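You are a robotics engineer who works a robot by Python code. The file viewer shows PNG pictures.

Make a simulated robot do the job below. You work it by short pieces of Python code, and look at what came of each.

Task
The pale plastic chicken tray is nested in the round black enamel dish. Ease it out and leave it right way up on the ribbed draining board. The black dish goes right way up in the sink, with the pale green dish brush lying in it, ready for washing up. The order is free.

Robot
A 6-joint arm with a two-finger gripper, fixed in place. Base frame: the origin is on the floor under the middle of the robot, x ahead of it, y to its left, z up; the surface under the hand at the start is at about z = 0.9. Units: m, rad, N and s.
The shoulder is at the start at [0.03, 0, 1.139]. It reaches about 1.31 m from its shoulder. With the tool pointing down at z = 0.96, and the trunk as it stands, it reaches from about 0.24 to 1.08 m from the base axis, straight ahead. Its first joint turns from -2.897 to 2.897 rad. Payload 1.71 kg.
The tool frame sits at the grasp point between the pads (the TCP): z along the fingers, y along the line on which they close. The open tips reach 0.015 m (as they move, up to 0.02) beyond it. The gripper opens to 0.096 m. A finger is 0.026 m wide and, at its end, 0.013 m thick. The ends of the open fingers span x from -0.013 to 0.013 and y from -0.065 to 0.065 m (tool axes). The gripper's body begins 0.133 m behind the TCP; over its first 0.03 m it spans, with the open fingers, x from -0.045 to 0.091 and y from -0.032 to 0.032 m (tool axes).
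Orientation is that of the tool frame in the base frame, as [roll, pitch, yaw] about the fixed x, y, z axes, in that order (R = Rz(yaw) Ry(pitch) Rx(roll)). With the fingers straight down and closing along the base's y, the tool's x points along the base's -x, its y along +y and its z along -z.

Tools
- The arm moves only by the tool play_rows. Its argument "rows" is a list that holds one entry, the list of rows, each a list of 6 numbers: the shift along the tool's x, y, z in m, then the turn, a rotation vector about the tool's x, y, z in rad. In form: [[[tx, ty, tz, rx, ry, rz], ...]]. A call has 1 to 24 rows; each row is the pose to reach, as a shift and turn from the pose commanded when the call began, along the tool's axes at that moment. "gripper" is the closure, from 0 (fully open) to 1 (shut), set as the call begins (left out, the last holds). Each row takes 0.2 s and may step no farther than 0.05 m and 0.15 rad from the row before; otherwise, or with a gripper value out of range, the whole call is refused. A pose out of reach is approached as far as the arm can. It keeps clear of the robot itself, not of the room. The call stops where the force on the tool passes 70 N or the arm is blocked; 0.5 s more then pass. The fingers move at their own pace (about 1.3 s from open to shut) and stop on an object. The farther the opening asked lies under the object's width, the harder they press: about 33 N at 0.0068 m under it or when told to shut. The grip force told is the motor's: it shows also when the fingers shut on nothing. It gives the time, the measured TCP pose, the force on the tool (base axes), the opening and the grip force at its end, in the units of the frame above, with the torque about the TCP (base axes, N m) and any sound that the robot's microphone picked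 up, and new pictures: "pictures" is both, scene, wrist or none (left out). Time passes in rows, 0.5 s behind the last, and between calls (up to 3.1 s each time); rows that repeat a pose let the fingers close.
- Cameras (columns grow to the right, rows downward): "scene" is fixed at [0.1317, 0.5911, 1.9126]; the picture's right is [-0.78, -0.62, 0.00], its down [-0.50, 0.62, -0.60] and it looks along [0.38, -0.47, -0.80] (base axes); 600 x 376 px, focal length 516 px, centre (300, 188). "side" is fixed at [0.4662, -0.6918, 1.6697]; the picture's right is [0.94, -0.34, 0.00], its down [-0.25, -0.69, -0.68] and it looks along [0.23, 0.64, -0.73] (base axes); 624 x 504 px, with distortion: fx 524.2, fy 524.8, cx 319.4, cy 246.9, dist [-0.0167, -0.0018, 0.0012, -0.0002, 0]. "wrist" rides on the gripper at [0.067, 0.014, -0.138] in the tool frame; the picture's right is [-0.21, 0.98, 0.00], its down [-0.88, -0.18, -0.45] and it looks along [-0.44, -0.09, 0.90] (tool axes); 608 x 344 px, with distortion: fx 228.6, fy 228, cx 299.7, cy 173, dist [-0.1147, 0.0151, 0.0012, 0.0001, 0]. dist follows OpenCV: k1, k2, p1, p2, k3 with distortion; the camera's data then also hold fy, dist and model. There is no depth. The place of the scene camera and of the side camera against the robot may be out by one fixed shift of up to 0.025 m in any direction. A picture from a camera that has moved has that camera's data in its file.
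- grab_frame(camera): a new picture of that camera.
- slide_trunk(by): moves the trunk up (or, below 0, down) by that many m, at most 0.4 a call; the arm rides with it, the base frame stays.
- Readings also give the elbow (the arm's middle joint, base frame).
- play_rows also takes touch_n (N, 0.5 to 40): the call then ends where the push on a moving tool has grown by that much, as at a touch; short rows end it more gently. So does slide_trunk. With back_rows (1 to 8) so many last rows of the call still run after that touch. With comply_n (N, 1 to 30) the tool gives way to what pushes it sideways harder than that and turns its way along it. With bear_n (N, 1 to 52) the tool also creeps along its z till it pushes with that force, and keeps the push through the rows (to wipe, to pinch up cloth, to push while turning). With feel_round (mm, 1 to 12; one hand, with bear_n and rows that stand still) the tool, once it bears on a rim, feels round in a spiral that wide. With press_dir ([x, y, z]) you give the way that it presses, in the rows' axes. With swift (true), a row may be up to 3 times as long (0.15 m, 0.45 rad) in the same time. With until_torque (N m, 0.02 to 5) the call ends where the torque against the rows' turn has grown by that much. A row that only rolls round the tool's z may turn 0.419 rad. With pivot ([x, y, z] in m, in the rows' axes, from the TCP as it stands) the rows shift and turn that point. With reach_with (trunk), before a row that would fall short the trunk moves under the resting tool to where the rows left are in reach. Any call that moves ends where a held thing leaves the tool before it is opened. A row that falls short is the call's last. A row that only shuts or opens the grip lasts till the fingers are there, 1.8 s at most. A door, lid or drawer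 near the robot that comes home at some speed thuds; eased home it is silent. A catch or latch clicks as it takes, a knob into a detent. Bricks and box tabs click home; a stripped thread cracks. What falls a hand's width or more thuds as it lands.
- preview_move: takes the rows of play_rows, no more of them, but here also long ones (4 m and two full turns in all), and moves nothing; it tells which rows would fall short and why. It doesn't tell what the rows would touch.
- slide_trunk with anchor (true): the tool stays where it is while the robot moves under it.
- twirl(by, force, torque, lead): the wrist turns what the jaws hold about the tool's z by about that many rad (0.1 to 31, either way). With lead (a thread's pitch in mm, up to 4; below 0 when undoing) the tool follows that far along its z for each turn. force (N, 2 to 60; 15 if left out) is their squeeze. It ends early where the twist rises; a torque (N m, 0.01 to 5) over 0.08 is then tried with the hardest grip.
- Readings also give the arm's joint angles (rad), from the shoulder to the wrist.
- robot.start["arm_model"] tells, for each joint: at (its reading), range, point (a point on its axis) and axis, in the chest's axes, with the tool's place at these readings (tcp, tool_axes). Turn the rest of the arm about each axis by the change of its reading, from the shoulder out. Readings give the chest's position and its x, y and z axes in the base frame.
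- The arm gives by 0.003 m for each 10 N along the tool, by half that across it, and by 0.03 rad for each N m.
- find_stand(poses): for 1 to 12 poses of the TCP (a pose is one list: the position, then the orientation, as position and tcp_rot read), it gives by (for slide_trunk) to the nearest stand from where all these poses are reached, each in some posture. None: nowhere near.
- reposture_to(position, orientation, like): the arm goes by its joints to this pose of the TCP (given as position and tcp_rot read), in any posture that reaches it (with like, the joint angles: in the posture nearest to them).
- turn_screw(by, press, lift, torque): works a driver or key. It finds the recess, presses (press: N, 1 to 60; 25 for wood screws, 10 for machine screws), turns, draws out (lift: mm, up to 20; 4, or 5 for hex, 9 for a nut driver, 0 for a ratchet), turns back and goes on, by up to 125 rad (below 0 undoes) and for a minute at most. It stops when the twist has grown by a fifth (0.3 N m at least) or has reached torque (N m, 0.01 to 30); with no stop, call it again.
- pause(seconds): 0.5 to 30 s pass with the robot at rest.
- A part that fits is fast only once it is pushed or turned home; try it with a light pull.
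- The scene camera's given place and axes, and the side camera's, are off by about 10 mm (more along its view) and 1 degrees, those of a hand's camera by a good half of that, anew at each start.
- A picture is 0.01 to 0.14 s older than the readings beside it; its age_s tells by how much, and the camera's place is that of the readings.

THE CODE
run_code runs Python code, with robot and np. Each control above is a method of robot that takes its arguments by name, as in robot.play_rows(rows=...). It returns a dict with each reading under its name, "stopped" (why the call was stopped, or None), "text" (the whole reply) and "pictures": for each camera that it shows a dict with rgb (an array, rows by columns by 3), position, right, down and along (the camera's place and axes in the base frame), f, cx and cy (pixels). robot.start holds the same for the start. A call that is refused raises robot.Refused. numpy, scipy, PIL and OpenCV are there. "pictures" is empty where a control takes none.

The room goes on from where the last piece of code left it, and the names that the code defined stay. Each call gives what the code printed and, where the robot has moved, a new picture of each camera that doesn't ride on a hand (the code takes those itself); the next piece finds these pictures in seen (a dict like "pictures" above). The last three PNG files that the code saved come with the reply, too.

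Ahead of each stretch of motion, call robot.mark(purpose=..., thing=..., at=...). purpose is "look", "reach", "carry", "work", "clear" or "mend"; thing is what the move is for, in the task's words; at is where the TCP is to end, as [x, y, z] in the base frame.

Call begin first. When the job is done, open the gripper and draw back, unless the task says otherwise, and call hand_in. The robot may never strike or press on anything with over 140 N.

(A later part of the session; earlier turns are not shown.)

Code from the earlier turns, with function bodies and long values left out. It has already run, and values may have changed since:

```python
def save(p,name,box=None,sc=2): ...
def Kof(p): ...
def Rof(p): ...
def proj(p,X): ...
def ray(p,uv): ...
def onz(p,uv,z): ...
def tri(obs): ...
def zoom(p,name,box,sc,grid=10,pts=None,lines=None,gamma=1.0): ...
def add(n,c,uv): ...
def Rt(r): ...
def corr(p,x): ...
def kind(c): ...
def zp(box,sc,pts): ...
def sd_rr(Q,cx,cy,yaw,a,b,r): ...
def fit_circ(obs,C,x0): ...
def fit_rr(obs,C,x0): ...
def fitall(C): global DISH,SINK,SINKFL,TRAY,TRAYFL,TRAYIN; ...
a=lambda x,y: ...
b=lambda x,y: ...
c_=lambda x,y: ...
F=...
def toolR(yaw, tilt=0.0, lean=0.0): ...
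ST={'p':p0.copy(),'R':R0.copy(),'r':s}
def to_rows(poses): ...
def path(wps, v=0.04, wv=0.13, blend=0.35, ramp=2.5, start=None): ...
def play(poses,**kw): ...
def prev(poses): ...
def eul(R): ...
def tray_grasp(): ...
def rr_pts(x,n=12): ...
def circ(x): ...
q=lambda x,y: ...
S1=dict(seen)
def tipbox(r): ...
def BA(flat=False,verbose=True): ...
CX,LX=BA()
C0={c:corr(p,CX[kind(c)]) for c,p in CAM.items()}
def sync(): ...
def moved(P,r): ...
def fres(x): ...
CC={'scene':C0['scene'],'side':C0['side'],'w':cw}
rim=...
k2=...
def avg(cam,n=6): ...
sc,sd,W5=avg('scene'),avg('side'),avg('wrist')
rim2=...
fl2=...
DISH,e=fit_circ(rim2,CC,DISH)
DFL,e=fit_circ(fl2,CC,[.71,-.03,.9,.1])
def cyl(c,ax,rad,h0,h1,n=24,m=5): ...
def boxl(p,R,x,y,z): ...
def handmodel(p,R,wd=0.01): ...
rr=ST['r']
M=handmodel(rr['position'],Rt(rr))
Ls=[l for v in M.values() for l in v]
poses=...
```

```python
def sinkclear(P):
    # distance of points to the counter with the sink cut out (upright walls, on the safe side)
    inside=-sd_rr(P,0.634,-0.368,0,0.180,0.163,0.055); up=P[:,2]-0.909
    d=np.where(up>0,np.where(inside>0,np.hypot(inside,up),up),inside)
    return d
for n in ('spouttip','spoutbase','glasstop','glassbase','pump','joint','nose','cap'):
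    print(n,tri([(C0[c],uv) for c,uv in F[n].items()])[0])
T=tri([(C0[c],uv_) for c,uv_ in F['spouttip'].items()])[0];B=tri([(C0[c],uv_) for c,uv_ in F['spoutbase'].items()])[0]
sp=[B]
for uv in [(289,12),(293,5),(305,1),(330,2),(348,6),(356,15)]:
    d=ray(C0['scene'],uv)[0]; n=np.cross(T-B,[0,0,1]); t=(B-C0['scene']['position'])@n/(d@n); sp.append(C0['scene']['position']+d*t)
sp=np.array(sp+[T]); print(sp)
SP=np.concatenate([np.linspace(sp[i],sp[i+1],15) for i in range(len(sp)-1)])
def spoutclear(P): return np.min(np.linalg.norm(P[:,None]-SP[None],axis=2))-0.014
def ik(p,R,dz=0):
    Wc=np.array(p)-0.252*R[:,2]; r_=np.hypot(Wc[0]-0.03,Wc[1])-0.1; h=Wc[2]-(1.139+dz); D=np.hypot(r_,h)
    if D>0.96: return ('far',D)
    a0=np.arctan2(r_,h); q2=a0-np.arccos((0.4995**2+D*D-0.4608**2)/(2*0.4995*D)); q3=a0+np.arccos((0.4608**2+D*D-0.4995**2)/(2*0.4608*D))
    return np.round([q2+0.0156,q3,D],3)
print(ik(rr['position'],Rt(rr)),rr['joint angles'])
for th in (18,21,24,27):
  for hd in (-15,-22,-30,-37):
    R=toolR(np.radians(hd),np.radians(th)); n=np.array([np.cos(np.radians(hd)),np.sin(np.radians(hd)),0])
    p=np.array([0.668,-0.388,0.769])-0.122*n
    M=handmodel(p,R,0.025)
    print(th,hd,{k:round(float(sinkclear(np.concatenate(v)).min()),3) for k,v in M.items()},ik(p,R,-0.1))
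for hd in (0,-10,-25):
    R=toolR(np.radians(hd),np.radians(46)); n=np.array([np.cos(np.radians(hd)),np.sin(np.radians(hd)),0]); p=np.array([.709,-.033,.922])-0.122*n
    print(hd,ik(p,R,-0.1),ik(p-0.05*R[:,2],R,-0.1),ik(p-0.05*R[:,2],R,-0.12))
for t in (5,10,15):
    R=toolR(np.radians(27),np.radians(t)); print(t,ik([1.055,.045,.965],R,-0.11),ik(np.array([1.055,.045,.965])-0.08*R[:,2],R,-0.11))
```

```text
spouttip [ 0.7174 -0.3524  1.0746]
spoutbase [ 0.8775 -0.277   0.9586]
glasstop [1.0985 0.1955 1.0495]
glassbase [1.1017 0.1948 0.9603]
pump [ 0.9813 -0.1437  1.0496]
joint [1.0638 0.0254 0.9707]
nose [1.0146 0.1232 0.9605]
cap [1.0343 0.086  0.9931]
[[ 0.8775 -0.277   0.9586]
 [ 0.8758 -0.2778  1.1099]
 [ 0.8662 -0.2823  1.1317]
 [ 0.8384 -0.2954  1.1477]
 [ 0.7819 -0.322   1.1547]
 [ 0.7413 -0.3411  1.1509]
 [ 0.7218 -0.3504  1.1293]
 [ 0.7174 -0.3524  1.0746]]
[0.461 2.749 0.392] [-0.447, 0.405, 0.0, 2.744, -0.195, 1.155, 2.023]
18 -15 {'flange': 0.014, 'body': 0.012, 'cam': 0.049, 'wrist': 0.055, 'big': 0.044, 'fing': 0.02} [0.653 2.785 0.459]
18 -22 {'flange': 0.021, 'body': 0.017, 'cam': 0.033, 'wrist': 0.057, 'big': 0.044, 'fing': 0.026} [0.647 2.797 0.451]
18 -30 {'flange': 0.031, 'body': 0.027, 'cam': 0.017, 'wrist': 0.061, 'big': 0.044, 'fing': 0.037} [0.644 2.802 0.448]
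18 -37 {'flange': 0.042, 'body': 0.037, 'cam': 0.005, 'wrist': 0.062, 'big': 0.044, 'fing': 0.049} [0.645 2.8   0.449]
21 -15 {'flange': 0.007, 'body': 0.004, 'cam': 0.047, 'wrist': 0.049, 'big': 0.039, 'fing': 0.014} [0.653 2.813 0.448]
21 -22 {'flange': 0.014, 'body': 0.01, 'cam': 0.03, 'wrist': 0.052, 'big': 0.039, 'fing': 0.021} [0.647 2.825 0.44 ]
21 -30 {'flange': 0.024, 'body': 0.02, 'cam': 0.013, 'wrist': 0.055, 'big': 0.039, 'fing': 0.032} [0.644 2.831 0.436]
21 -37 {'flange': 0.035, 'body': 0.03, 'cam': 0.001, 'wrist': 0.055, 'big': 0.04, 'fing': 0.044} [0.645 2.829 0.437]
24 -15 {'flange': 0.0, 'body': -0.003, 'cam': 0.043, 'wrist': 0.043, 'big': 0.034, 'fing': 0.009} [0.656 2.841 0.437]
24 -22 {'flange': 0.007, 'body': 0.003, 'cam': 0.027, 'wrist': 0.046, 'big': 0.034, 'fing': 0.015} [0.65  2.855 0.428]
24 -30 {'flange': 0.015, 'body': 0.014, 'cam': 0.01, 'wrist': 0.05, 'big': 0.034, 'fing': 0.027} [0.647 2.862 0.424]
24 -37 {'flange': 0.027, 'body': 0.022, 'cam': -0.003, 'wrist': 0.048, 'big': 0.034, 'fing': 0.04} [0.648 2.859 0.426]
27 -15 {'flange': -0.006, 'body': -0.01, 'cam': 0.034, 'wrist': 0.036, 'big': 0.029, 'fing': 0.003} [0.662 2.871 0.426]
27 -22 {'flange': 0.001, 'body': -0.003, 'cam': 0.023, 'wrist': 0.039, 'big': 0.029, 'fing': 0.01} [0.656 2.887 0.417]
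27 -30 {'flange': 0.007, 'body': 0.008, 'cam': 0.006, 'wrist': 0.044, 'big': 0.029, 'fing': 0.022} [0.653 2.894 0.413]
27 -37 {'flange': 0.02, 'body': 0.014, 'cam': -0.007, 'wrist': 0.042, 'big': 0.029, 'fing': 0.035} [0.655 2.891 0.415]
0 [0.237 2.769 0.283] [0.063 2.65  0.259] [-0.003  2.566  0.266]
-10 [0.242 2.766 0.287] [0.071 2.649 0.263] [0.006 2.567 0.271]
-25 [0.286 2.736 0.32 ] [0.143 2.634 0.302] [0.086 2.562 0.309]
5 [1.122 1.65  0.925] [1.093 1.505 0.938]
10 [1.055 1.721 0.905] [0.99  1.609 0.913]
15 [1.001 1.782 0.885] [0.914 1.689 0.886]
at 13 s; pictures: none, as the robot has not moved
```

```python
RD=toolR(0.0,np.radians(45))
rimP=np.array([DISH[0]-DISH[3],DISH[1],0.9228])
preD=rimP-0.045*RD[:,2]
out=ST['p']-0.06*ST['R'][:,2]
ps=path([(out,ST['R']),(preD+[0,0,0.11],RD)],v=0.035,blend=0.4)
print(np.array([p for p,R in ps])); prev(ps)
robot.mark(purpose='clear',thing='pale plastic chicken tray',at=list(map(float,out)))
r=play([(ST['p'],ST['R'])],gripper=0.70)
if r['grip_width']>0.024:
    robot.mark(purpose='reach',thing='round black enamel dish',at=list(map(float,rimP)))
    r=play(ps,pictures='wrist'); W6=r['pictures']['wrist']; r6=r
    if not r['stopped'] and np.linalg.norm(np.array(r['position'])-ps[-1][0])<0.008:
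        r=robot.slide_trunk(by=-0.11); print(r['text']); ST['r']=r; sync()
        W7=avg('wrist',3); cw=corr(W7,CX['wrist'])
        zoom(W7,'c.png',(0,0,608,344),2.6,grid=20,lines=[proj(cw,circ(DISH)),proj(cw,circ(DFL))],pts=proj(cw,np.array([v for k,v in LX.items() if k[0]=='n' or k in('red','blue','drain')]+[rimP])))
        cw=corr(W6,CX['wrist'])
        zoom(W6,'b.png',(0,0,608,344),2.6,grid=20,lines=[proj(cw,circ(DISH)),proj(cw,circ(DFL))],pts=proj(cw,np.array([v for k,v in LX.items() if k[0]=='n' or k in('red','blue','drain','cap','tailnear','tailfar')]+[rimP])))
```

```text
[[ 0.5814  0.2087  0.9421]
 [ 0.573   0.2085  0.9597]
 [ 0.5613  0.203   0.9859]
 [ 0.5579  0.1782  0.9996]
 [ 0.5572  0.1471  1.0091]
 [ 0.5566  0.116   1.0187]
 [ 0.5559  0.0848  1.0283]
 [ 0.5552  0.0537  1.0378]
 [ 0.5546  0.0226  1.0474]
 [ 0.5539 -0.0085  1.057 ]
 [ 0.5535 -0.0272  1.0627]
 [ 0.5534 -0.0334  1.0646]]
12 every row is in reach
time: 13.7
position: [0.5847, 0.2093, 0.9361]
tcp_rot: [2.703, 0.0, 1.606]
wrist_force: [0.3, -0.3, -0.4]
mean force: [0.0, -0.01, 0.34]
ft_torque: [0.07, 0.02, 0.01]
grip_width: 0.0287
finger_force: 0.1
joint angles: [-0.447, 0.407, 0.0, 2.742, -0.194, 1.155, 2.023]
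elbow: [0.2092, 0.0844, 1.5977]
joints allow a turn about the tool's z of: [0.873, -4.887]
trunk travel left (down, up): [-0.306, 0.084]
chest position: [0.0173, -0.0008, 1.1382]
chest axes: [[0.9999, 0.0, -0.0157], [0.0, 1.0, -0.0001], [0.0157, 0.0001, 0.9999]]
stopped: None | err [ 0.0005  0.0005 -0.0001] [ 0.002  0.004 -0.   ]
time: 16.6
position: [0.5528, -0.0322, 1.0642]
tcp_rot: [2.36, -0.002, 1.566]
wrist_force: [-0.1, -0.2, 0.3]
ft_torque: [0.04, 0.01, 0.02]
grip_width: 0.0287
finger_force: 0.0
joint angles: [0.098, -0.044, 0.0, 2.571, 0.098, 0.778, 1.438]
elbow: [0.0077, 0.0038, 1.6357]
joints allow a turn about the tool's z of: [1.571, -4.363]
trunk travel left (down, up): [-0.306, 0.084]
chest position: [0.017, -0.0008, 1.1382]
chest axes: [[0.9999, 0.0001, -0.0154], [-0.0001, 1.0, -0.0001], [0.0154, 0.0001, 0.9999]]
stopped: None | err [-0.0006  0.0012 -0.0004] [ 0.002  0.004 -0.005]
time: 18.4
position: [0.5533, -0.0318, 0.9547]
tcp_rot: [2.362, -0.002, 1.566]
wrist_force: [-0.6, -1.0, -0.7]
ft_torque: [0.0, 0.0, 0.0]
grip_width: 0.0287
finger_force: 0.1
joint angles: [0.096, -0.037, 0.0, 2.574, 0.094, 0.778, 1.443]
elbow: [0.0102, 0.0008, 1.5266]
trunk travel left (down, up): [-0.196, 0.194]
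chest position: [0.0155, 0.0003, 1.0291]
chest axes: [[0.9999, 0.0001, -0.0157], [-0.0001, 1.0, 0.0], [0.0157, 0.0, 0.9999]]
at 18 s; pictures: scene, side, c.png, b.png
```

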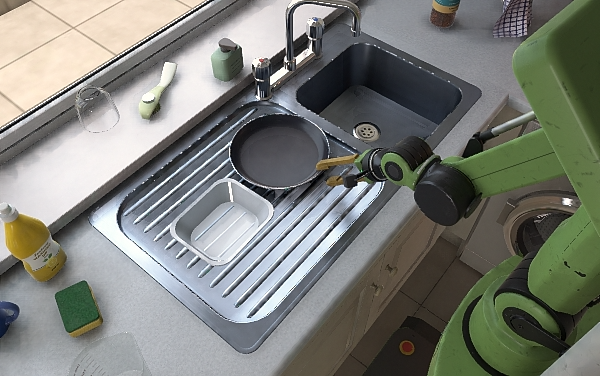

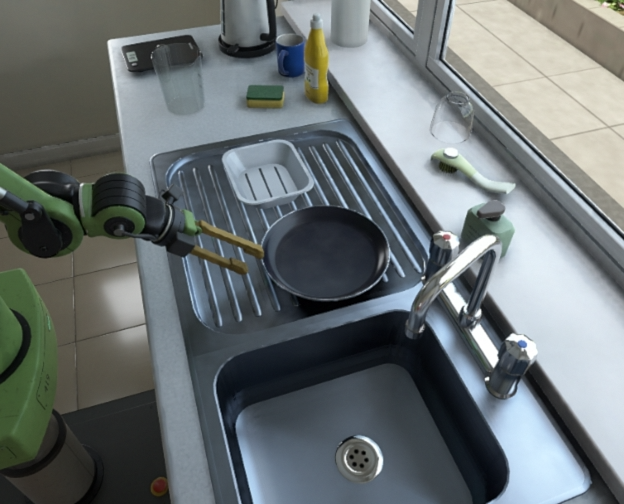

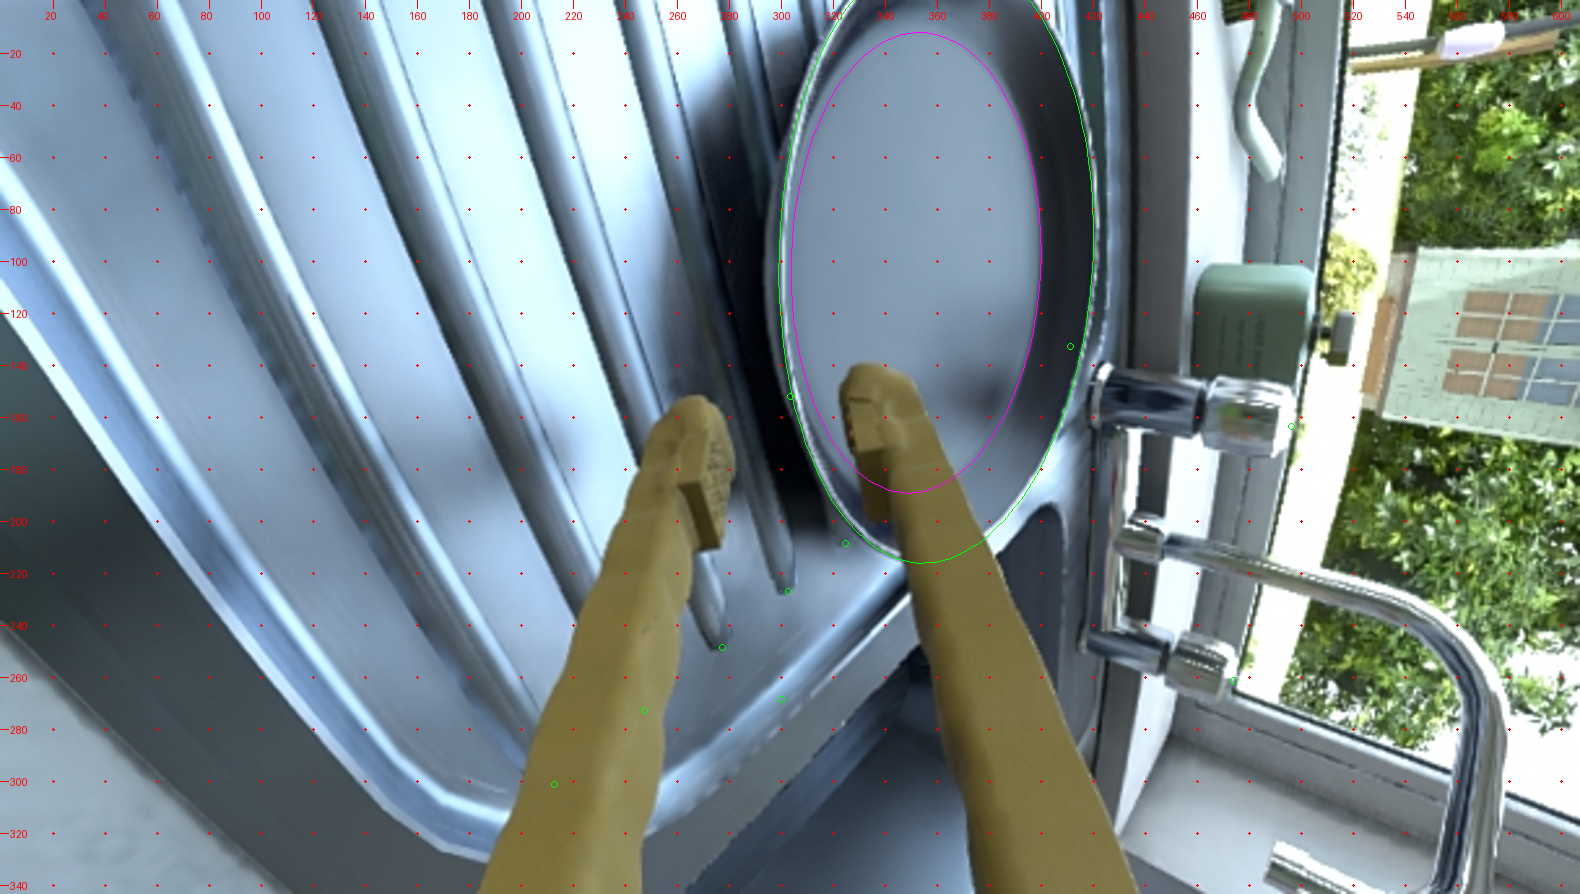

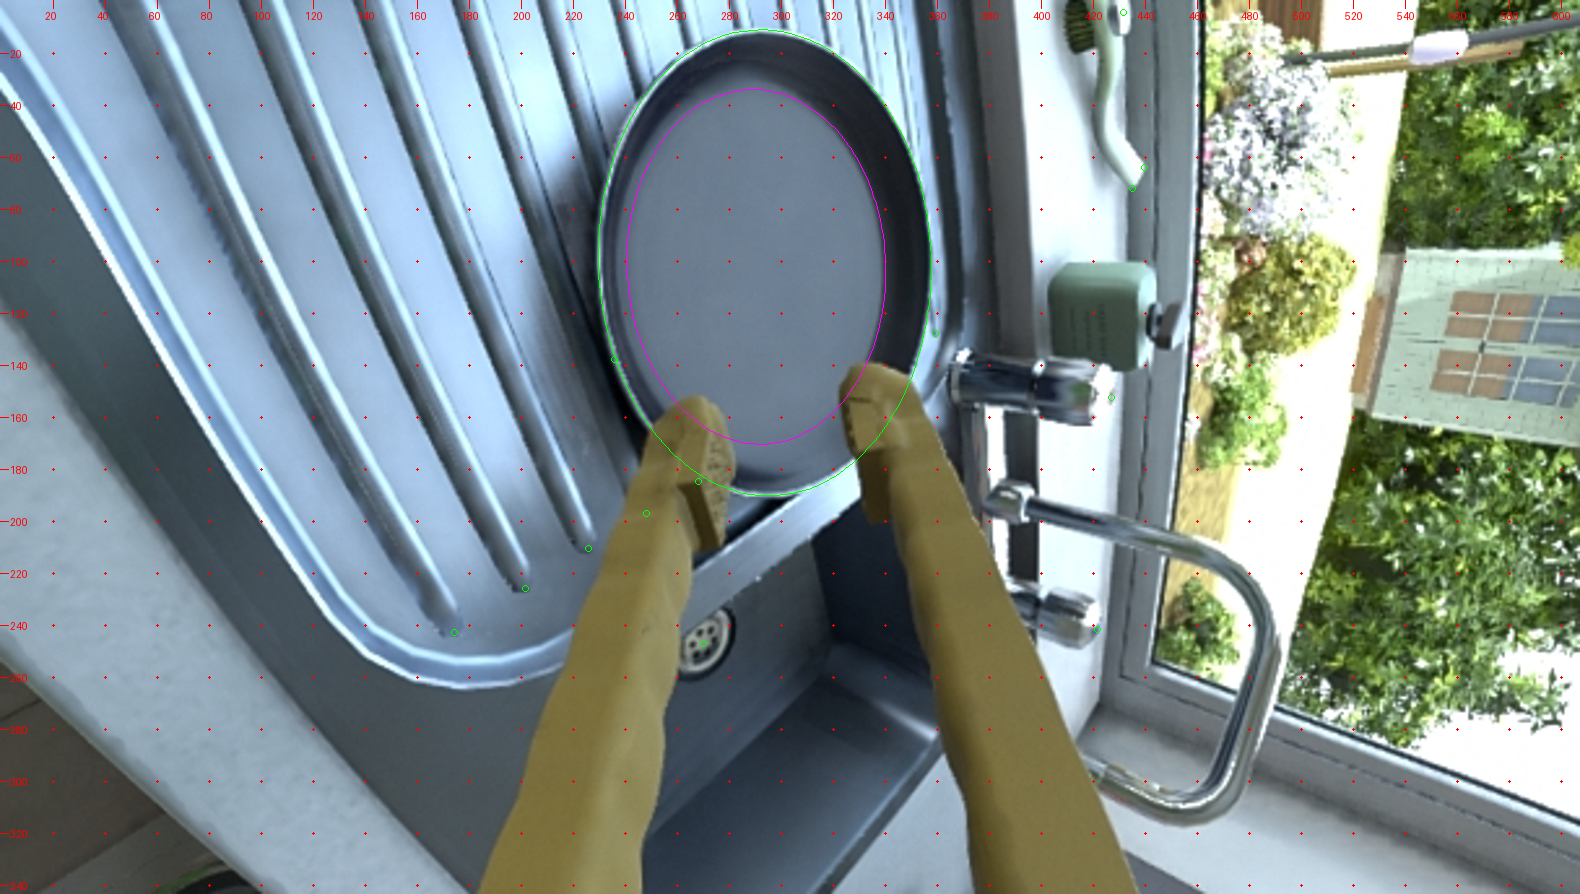

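```python
cw=corr(W7,CX['wrist']); p_,R_=ST['p'],ST['R']
mid=[np.array([p_+R_@np.array([x,y,0.045]) for x in np.linspace(-.013,.013,5)]) for y in(-.005,0,.005)]
tipl=[np.array([p_+R_@np.array([x,y,0.012]) for x in np.linspace(-.011,.011,5)]) for y in(-.01435,.01435)]
zoom(W7,'a.png',(250,80,370,220),8,gamma=.6,lines=[proj(cw,l) for l in mid+tipl])
sd=avg('side');zoom(sd,'b.png',(170,200,300,300),10,gamma=.6,pts=proj(C0['side'],tipbox(ST['r'])+[p_]))
zoom(W6,'c.png',(215,0,375,200),6,gamma=.5)
```

```text
at 18 s; pictures: a.png, b.png, c.png
```

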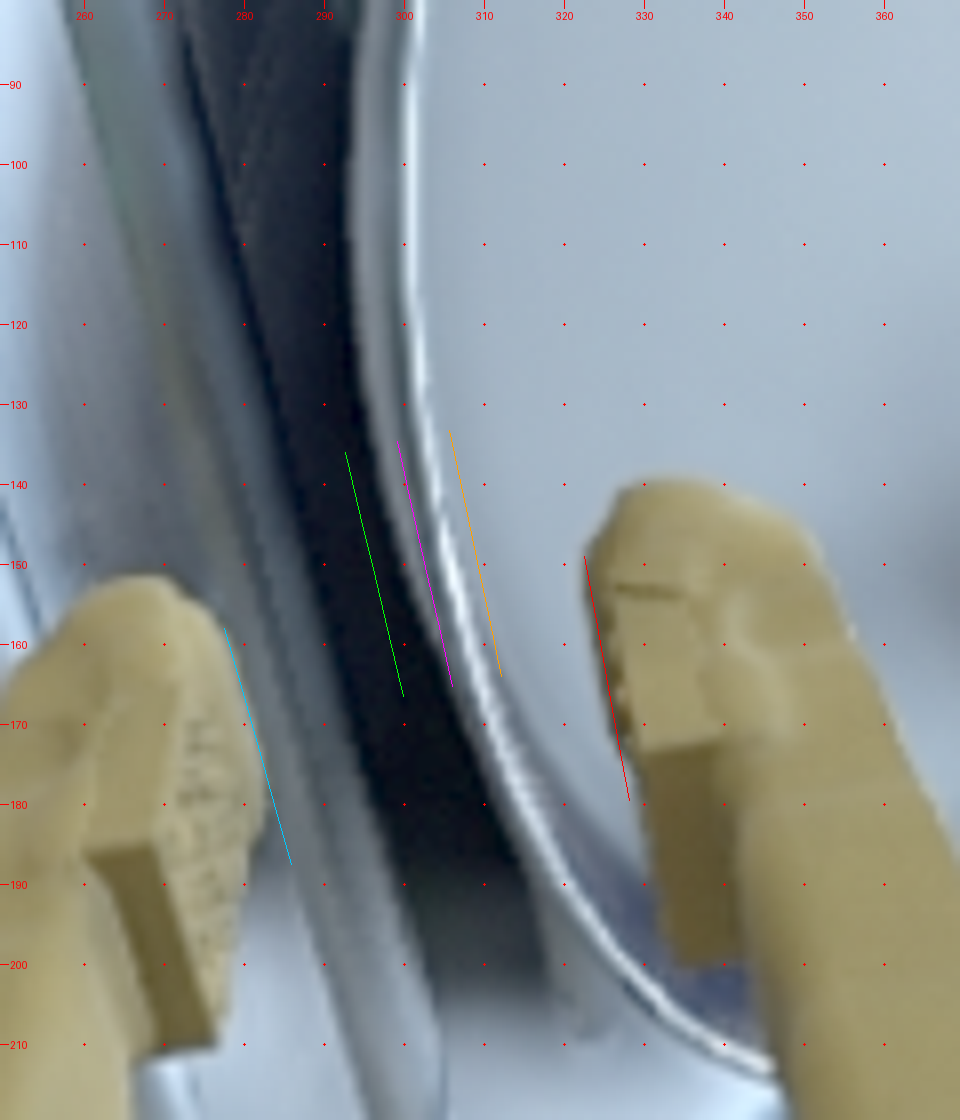

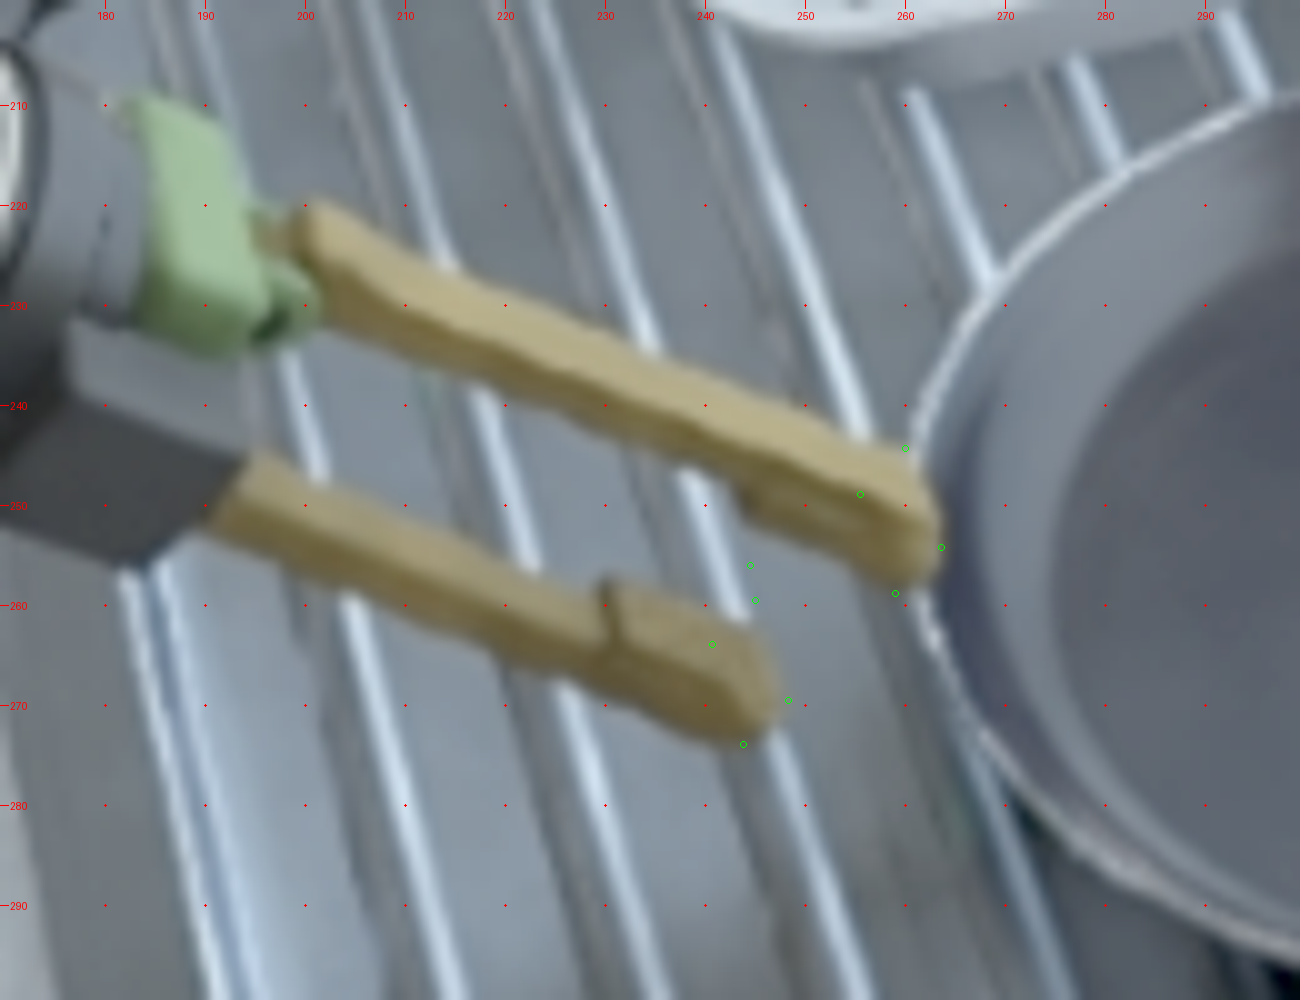

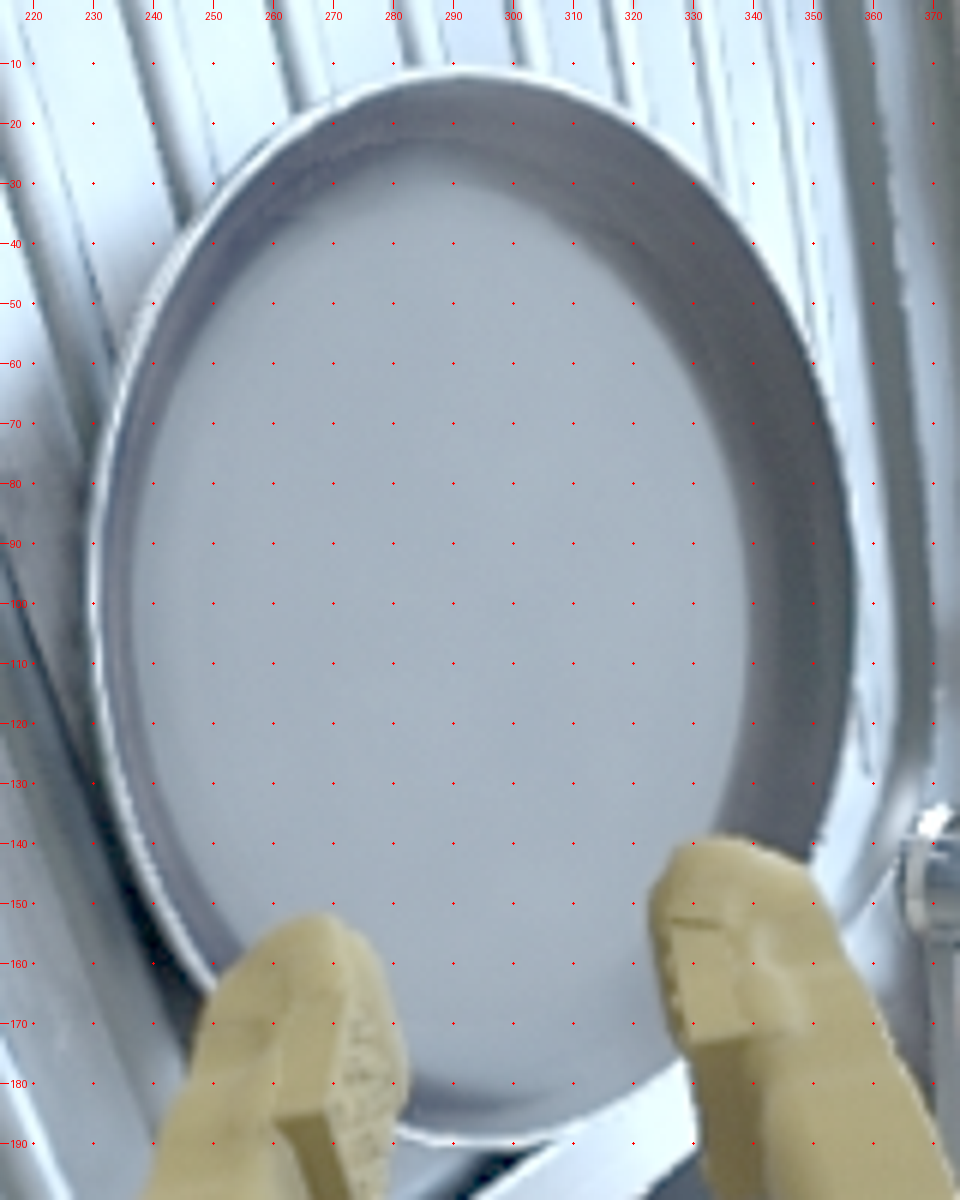

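```python
rimC=p_+R_@np.array([0,0.001,0.045]); print(rimC)
RD=toolR(0.0,np.radians(40))
gD=rimC+RD@np.array([0,0.001,0.003]); gD[1]=DISH[1]
robot.mark(purpose='reach',thing='round black enamel dish',at=list(map(float,gD)))
ps=path([(gD-0.025*RD[:,2],RD),(gD,RD)],v=0.005,ramp=1.5)
r=play(ps,gripper=0.84,touch_n=3.5,pictures='wrist')
W8=r['pictures']['wrist']; cw=corr(W8,CX['wrist'])
zoom(W8,'c.png',(150,0,520,300),4,grid=20,gamma=.6,lines=[proj(cw,circ(DISH)),proj(cw,circ(DFL))])
sd=avg('side',3);zoom(sd,'b.png',(200,190,400,320),7,gamma=.6,lines=[proj(C0['side'],circ(DISH))])
```

```text
[ 0.5856 -0.0319  0.9234]
time: 21.2
position: [0.5832, -0.0339, 0.9261]
tcp_rot: [2.443, 0.002, 1.573]
wrist_force: [-0.6, 1.7, 2.1]
ft_torque: [0.05, 0.02, 0.0]
grip_width: 0.0146
finger_force: 0.1
joint angles: [0.091, 0.093, 0.0, 2.621, 0.079, 0.859, 1.449]
elbow: [0.0758, -0.0062, 1.5252]
joints allow a turn about the tool's z of: [1.571, -4.363]
trunk travel left (down, up): [-0.196, 0.194]
chest position: [0.0152, 0.0004, 1.029]
chest axes: [[0.9999, 0.0001, -0.0154], [-0.0001, 1.0, -0.0001], [0.0154, 0.0001, 0.9999]]
stopped in row 12: the force on the tool changed by as much as was asked; the commanded pose now lies on the row's line, as far along as the tool got
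stopped: stopped in row 12: the force on the tool changed by as much as was asked; the commanded pose now lies on the row's line, as far along as the tool got | err [-0.0051 -0.0005  0.0044] [-0.002 -0.     0.002]
at 21 s; pictures: scene, side, c.png, b.png
```

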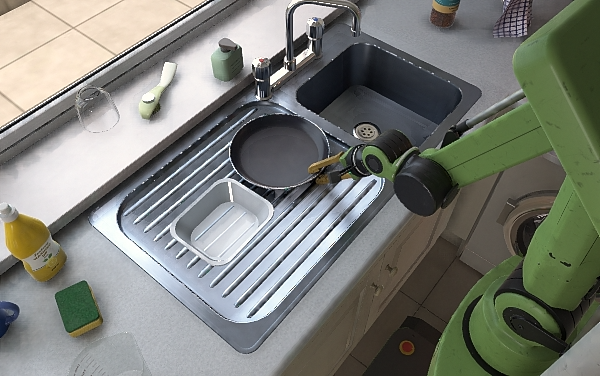

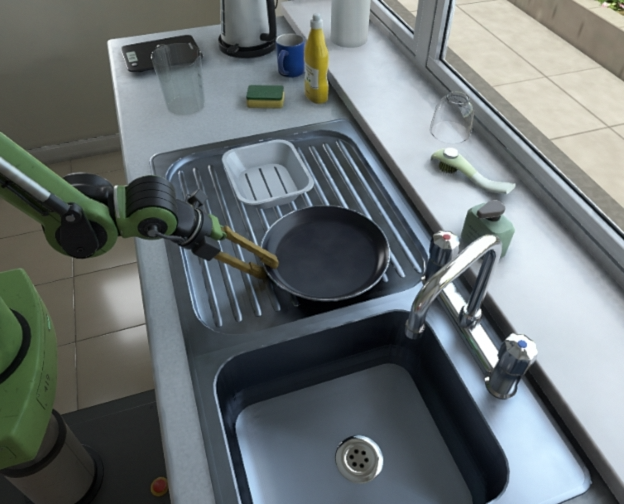

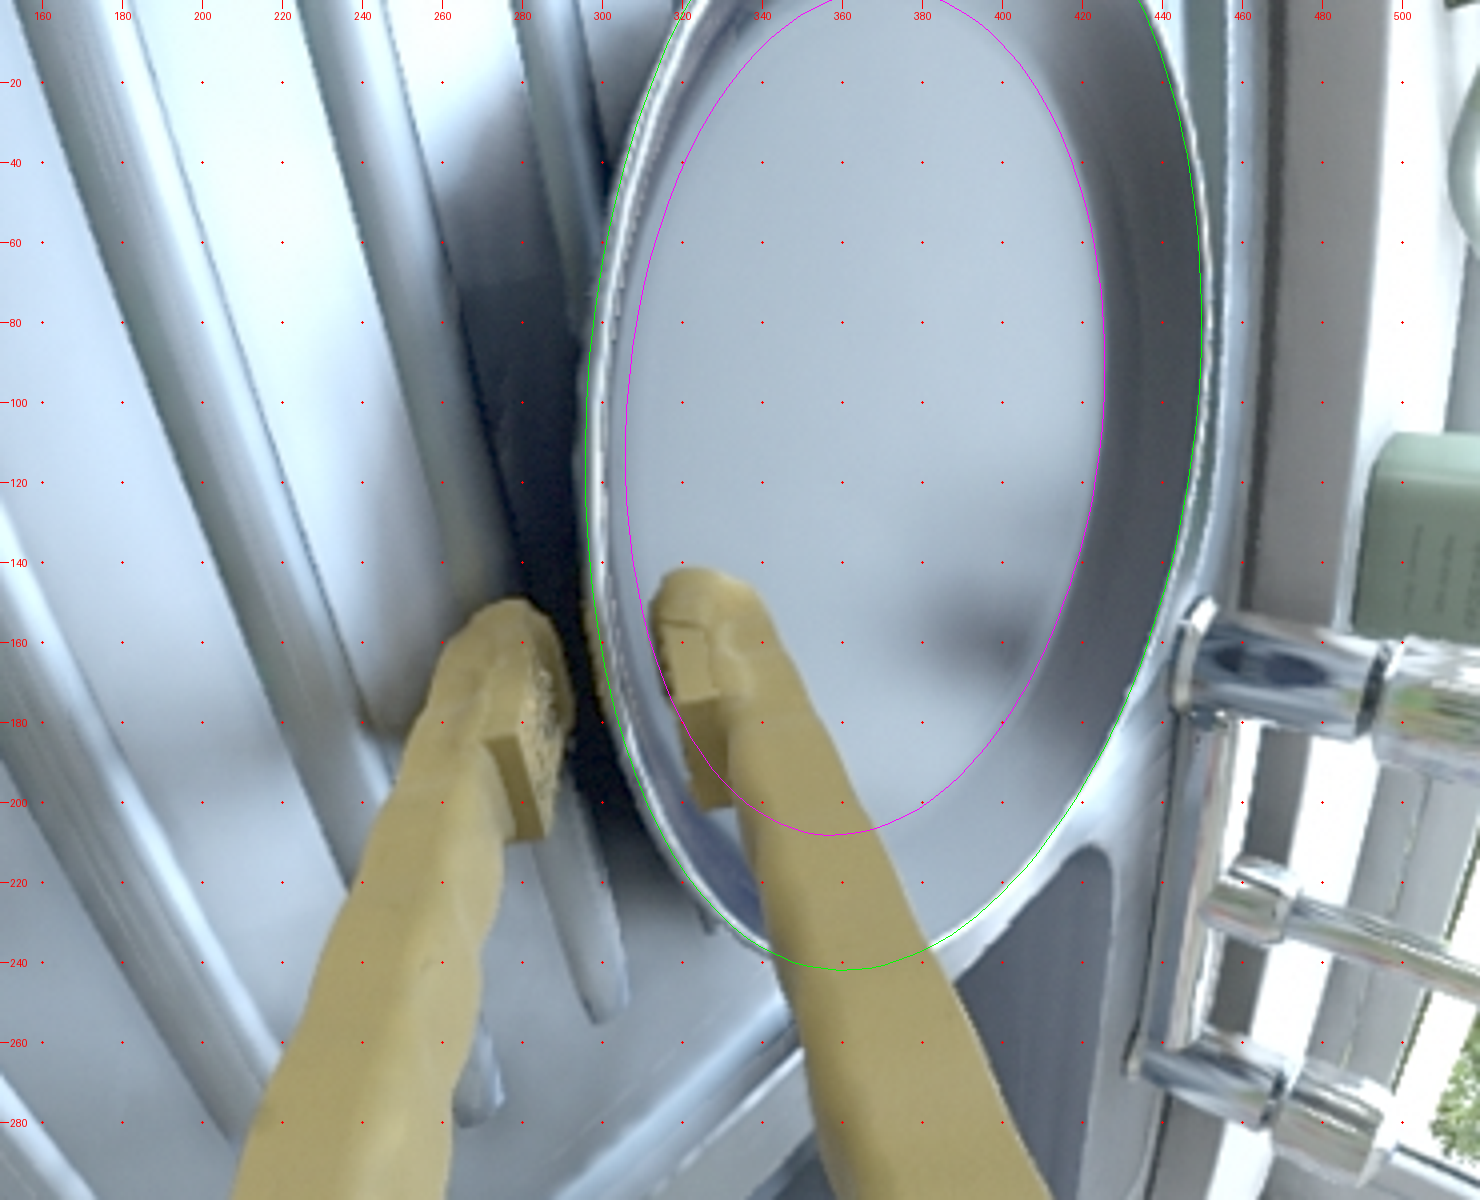

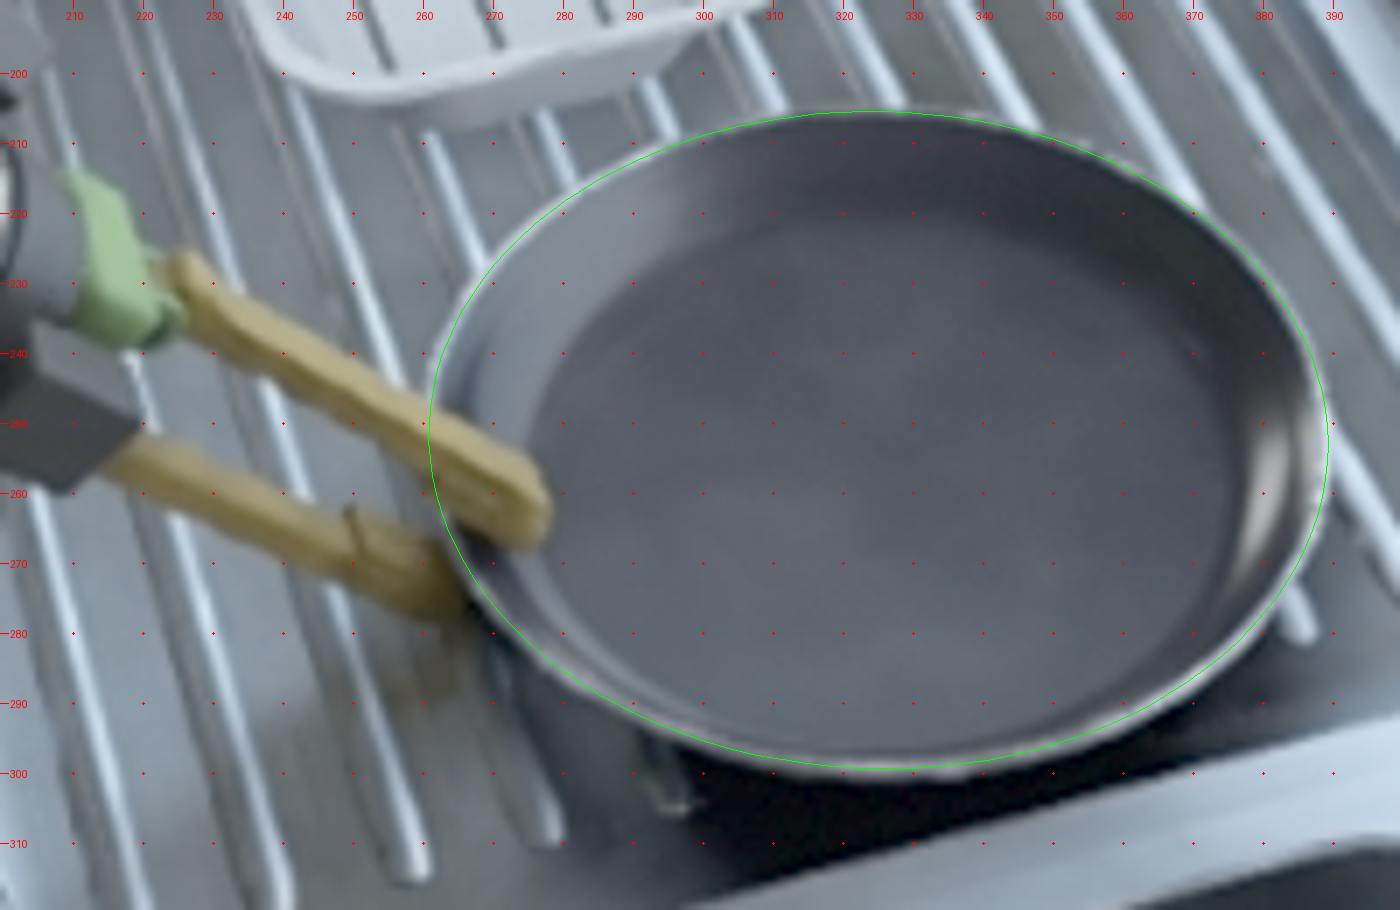

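```python
p_,R_=ST['p'].copy(),ST['R'].copy()
dlt=R_@np.array([0,0.002,0.0045])
r=play([(p_+dlt*0.5,R_),(p_+dlt,R_)],gripper=0.905)
r=play([(ST['p'],ST['R'])],gripper=1.0,pictures='wrist')
W9=r['pictures']['wrist']; cw=corr(W9,CX['wrist']); r9=r
zoom(W9,'c.png',(150,0,520,300),4,grid=20,gamma=.6,lines=[proj(cw,circ(DISH)),proj(cw,circ(DFL))])
sd=avg('side',3);zoom(sd,'b.png',(200,190,400,320),7,gamma=.6,lines=[proj(C0['side'],circ(DISH))])
```

```text
time: 22.0
position: [0.5874, -0.0338, 0.9249]
tcp_rot: [2.443, 0.002, 1.573]
wrist_force: [-0.7, -0.2, 0.8]
ft_torque: [-0.03, 0.05, 0.01]
grip_width: 0.0099
finger_force: 0.0
joint angles: [0.091, 0.103, 0.0, 2.625, 0.077, 0.859, 1.45]
elbow: [0.0821, -0.0047, 1.5254]
joints allow a turn about the tool's z of: [1.571, -4.363]
trunk travel left (down, up): [-0.196, 0.194]
chest position: [0.0152, 0.0003, 1.029]
chest axes: [[0.9999, 0.0001, -0.0154], [-0.0001, 1.0, 0.0], [0.0154, 0.0, 0.9999]]
stopped: None | err [-0.0002  0.0001  0.001 ] [0. 0. 0.]
time: 23.0
position: [0.5878, -0.0335, 0.9247]
tcp_rot: [2.437, -0.003, 1.571]
wrist_force: [-0.7, -0.6, 0.2]
mean force: [-0.29, 0.1, 0.69]
ft_torque: [0.03, 0.02, 0.0]
grip_width: 0.0027
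finger_force: 29.7
joint angles: [0.093, 0.105, 0.0, 2.628, 0.084, 0.855, 1.449]
elbow: [0.0821, -0.0047, 1.5254]
joints allow a turn about the tool's z of: [1.571, -4.363]
trunk travel left (down, up): [-0.196, 0.194]
chest position: [0.0154, 0.0003, 1.029]
chest axes: [[0.9999, 0.0001, -0.0157], [-0.0001, 1.0, 0.0], [0.0157, 0.0, 0.9999]]
stopped: None | err [0.0002 0.0004 0.0008] [ 0.005 -0.006 -0.002]
at 23 s; pictures: scene, side, c.png, b.png
```

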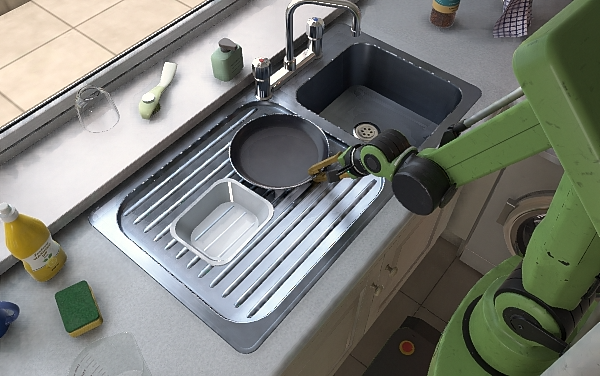

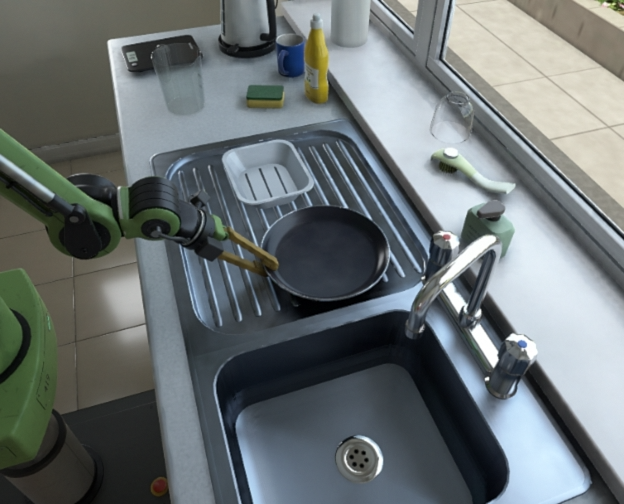

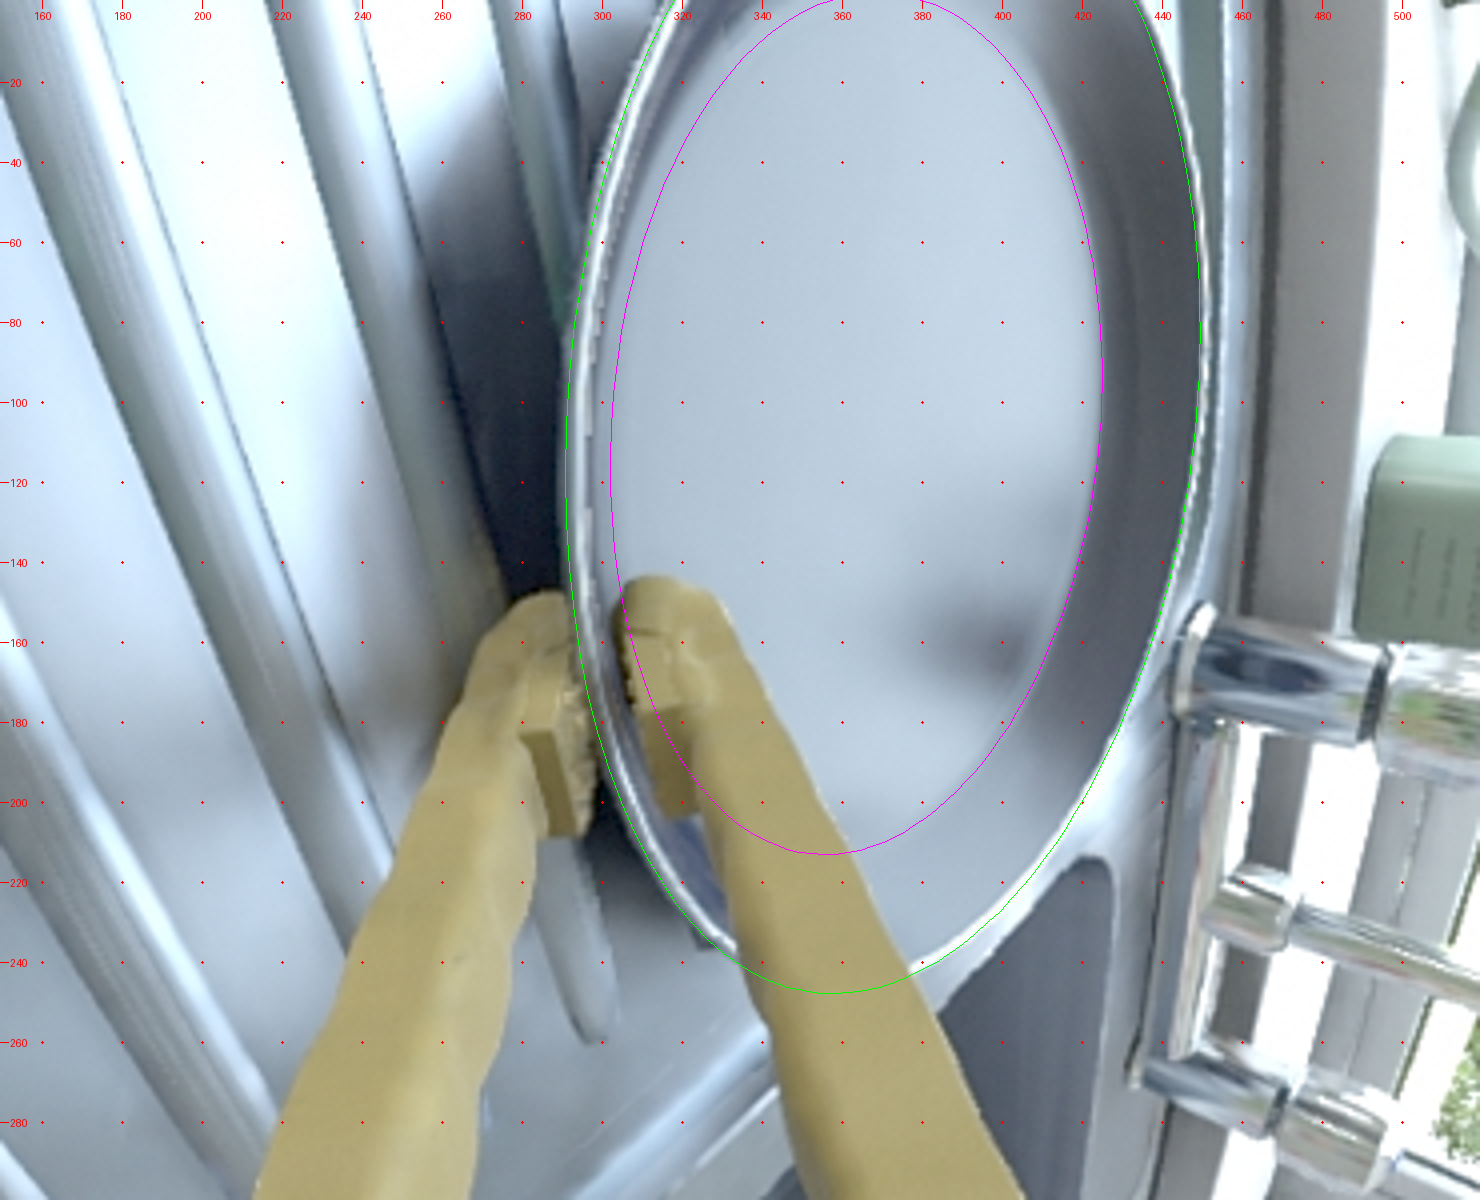

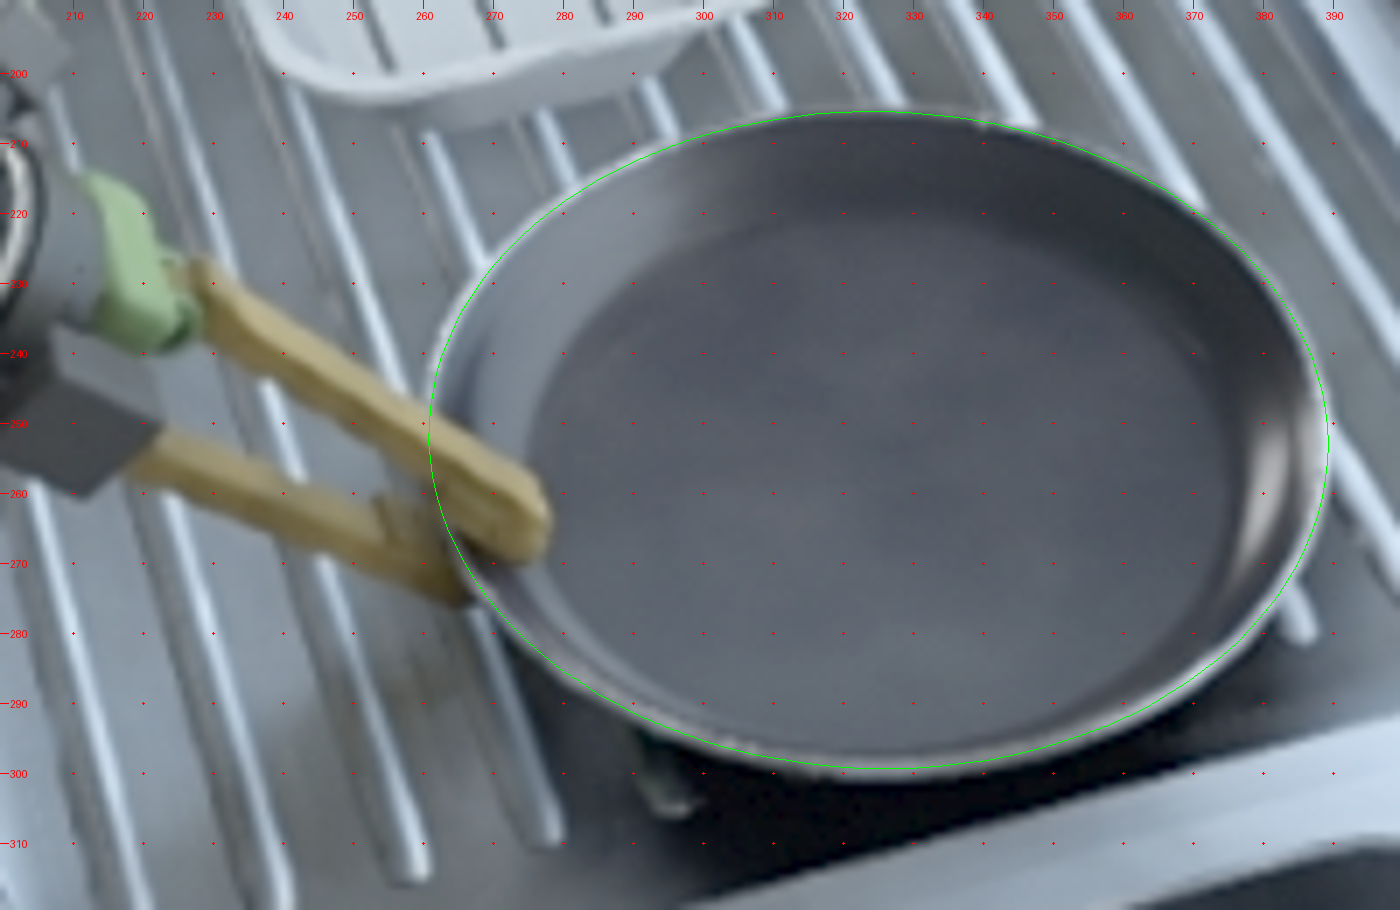

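```python
pG,RG=np.array(r9['position']),Rt(r9)
robot.mark(purpose='carry',thing='round black enamel dish',at=[0.558,-0.335,0.772])
r=play(path([(ST['p']+[-0.004,0,0.06],ST['R'])],v=0.012),pictures='wrist')
W10=r['pictures']['wrist']; cw=corr(W10,CX['wrist'])
zoom(W10,'c.png',(150,0,520,300),4,grid=20,gamma=.6,lines=[proj(cw,moved(circ(DISH),r)),proj(cw,moved(circ(DFL),r))])
sd=avg('side',3);zoom(sd,'b.png',(200,170,400,320),7,gamma=.6,lines=[proj(C0['side'],moved(circ(DISH),r))])
sc=avg('scene',3);zoom(sc,'a.png',(210,80,360,200),8,gamma=.6,lines=[proj(C0['scene'],moved(circ(DISH),r))])
```

```text
time: 25.1
position: [0.5826, -0.0344, 0.9834]
tcp_rot: [2.441, -0.003, 1.574]
wrist_force: [-1.3, 0.4, -3.7]
ft_torque: [-0.03, 0.3, 0.03]
grip_width: 0.0033
finger_force: 30.2
joint angles: [0.093, -0.07, 0.0, 2.409, 0.086, 0.86, 1.447]
elbow: [-0.0069, 0.002, 1.5267]
joints allow a turn about the tool's z of: [1.571, -4.363]
trunk travel left (down, up): [-0.196, 0.194]
chest position: [0.0154, 0.0004, 1.029]
chest axes: [[0.9999, 0.0, -0.0157], [0.0, 1.0, -0.0001], [0.0157, 0.0001, 0.9999]]
stopped: None | err [-0.001  -0.0005 -0.0005] [ 0.005 -0.002  0.001]
at 25 s; pictures: scene, side, c.png, b.png, a.png
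```

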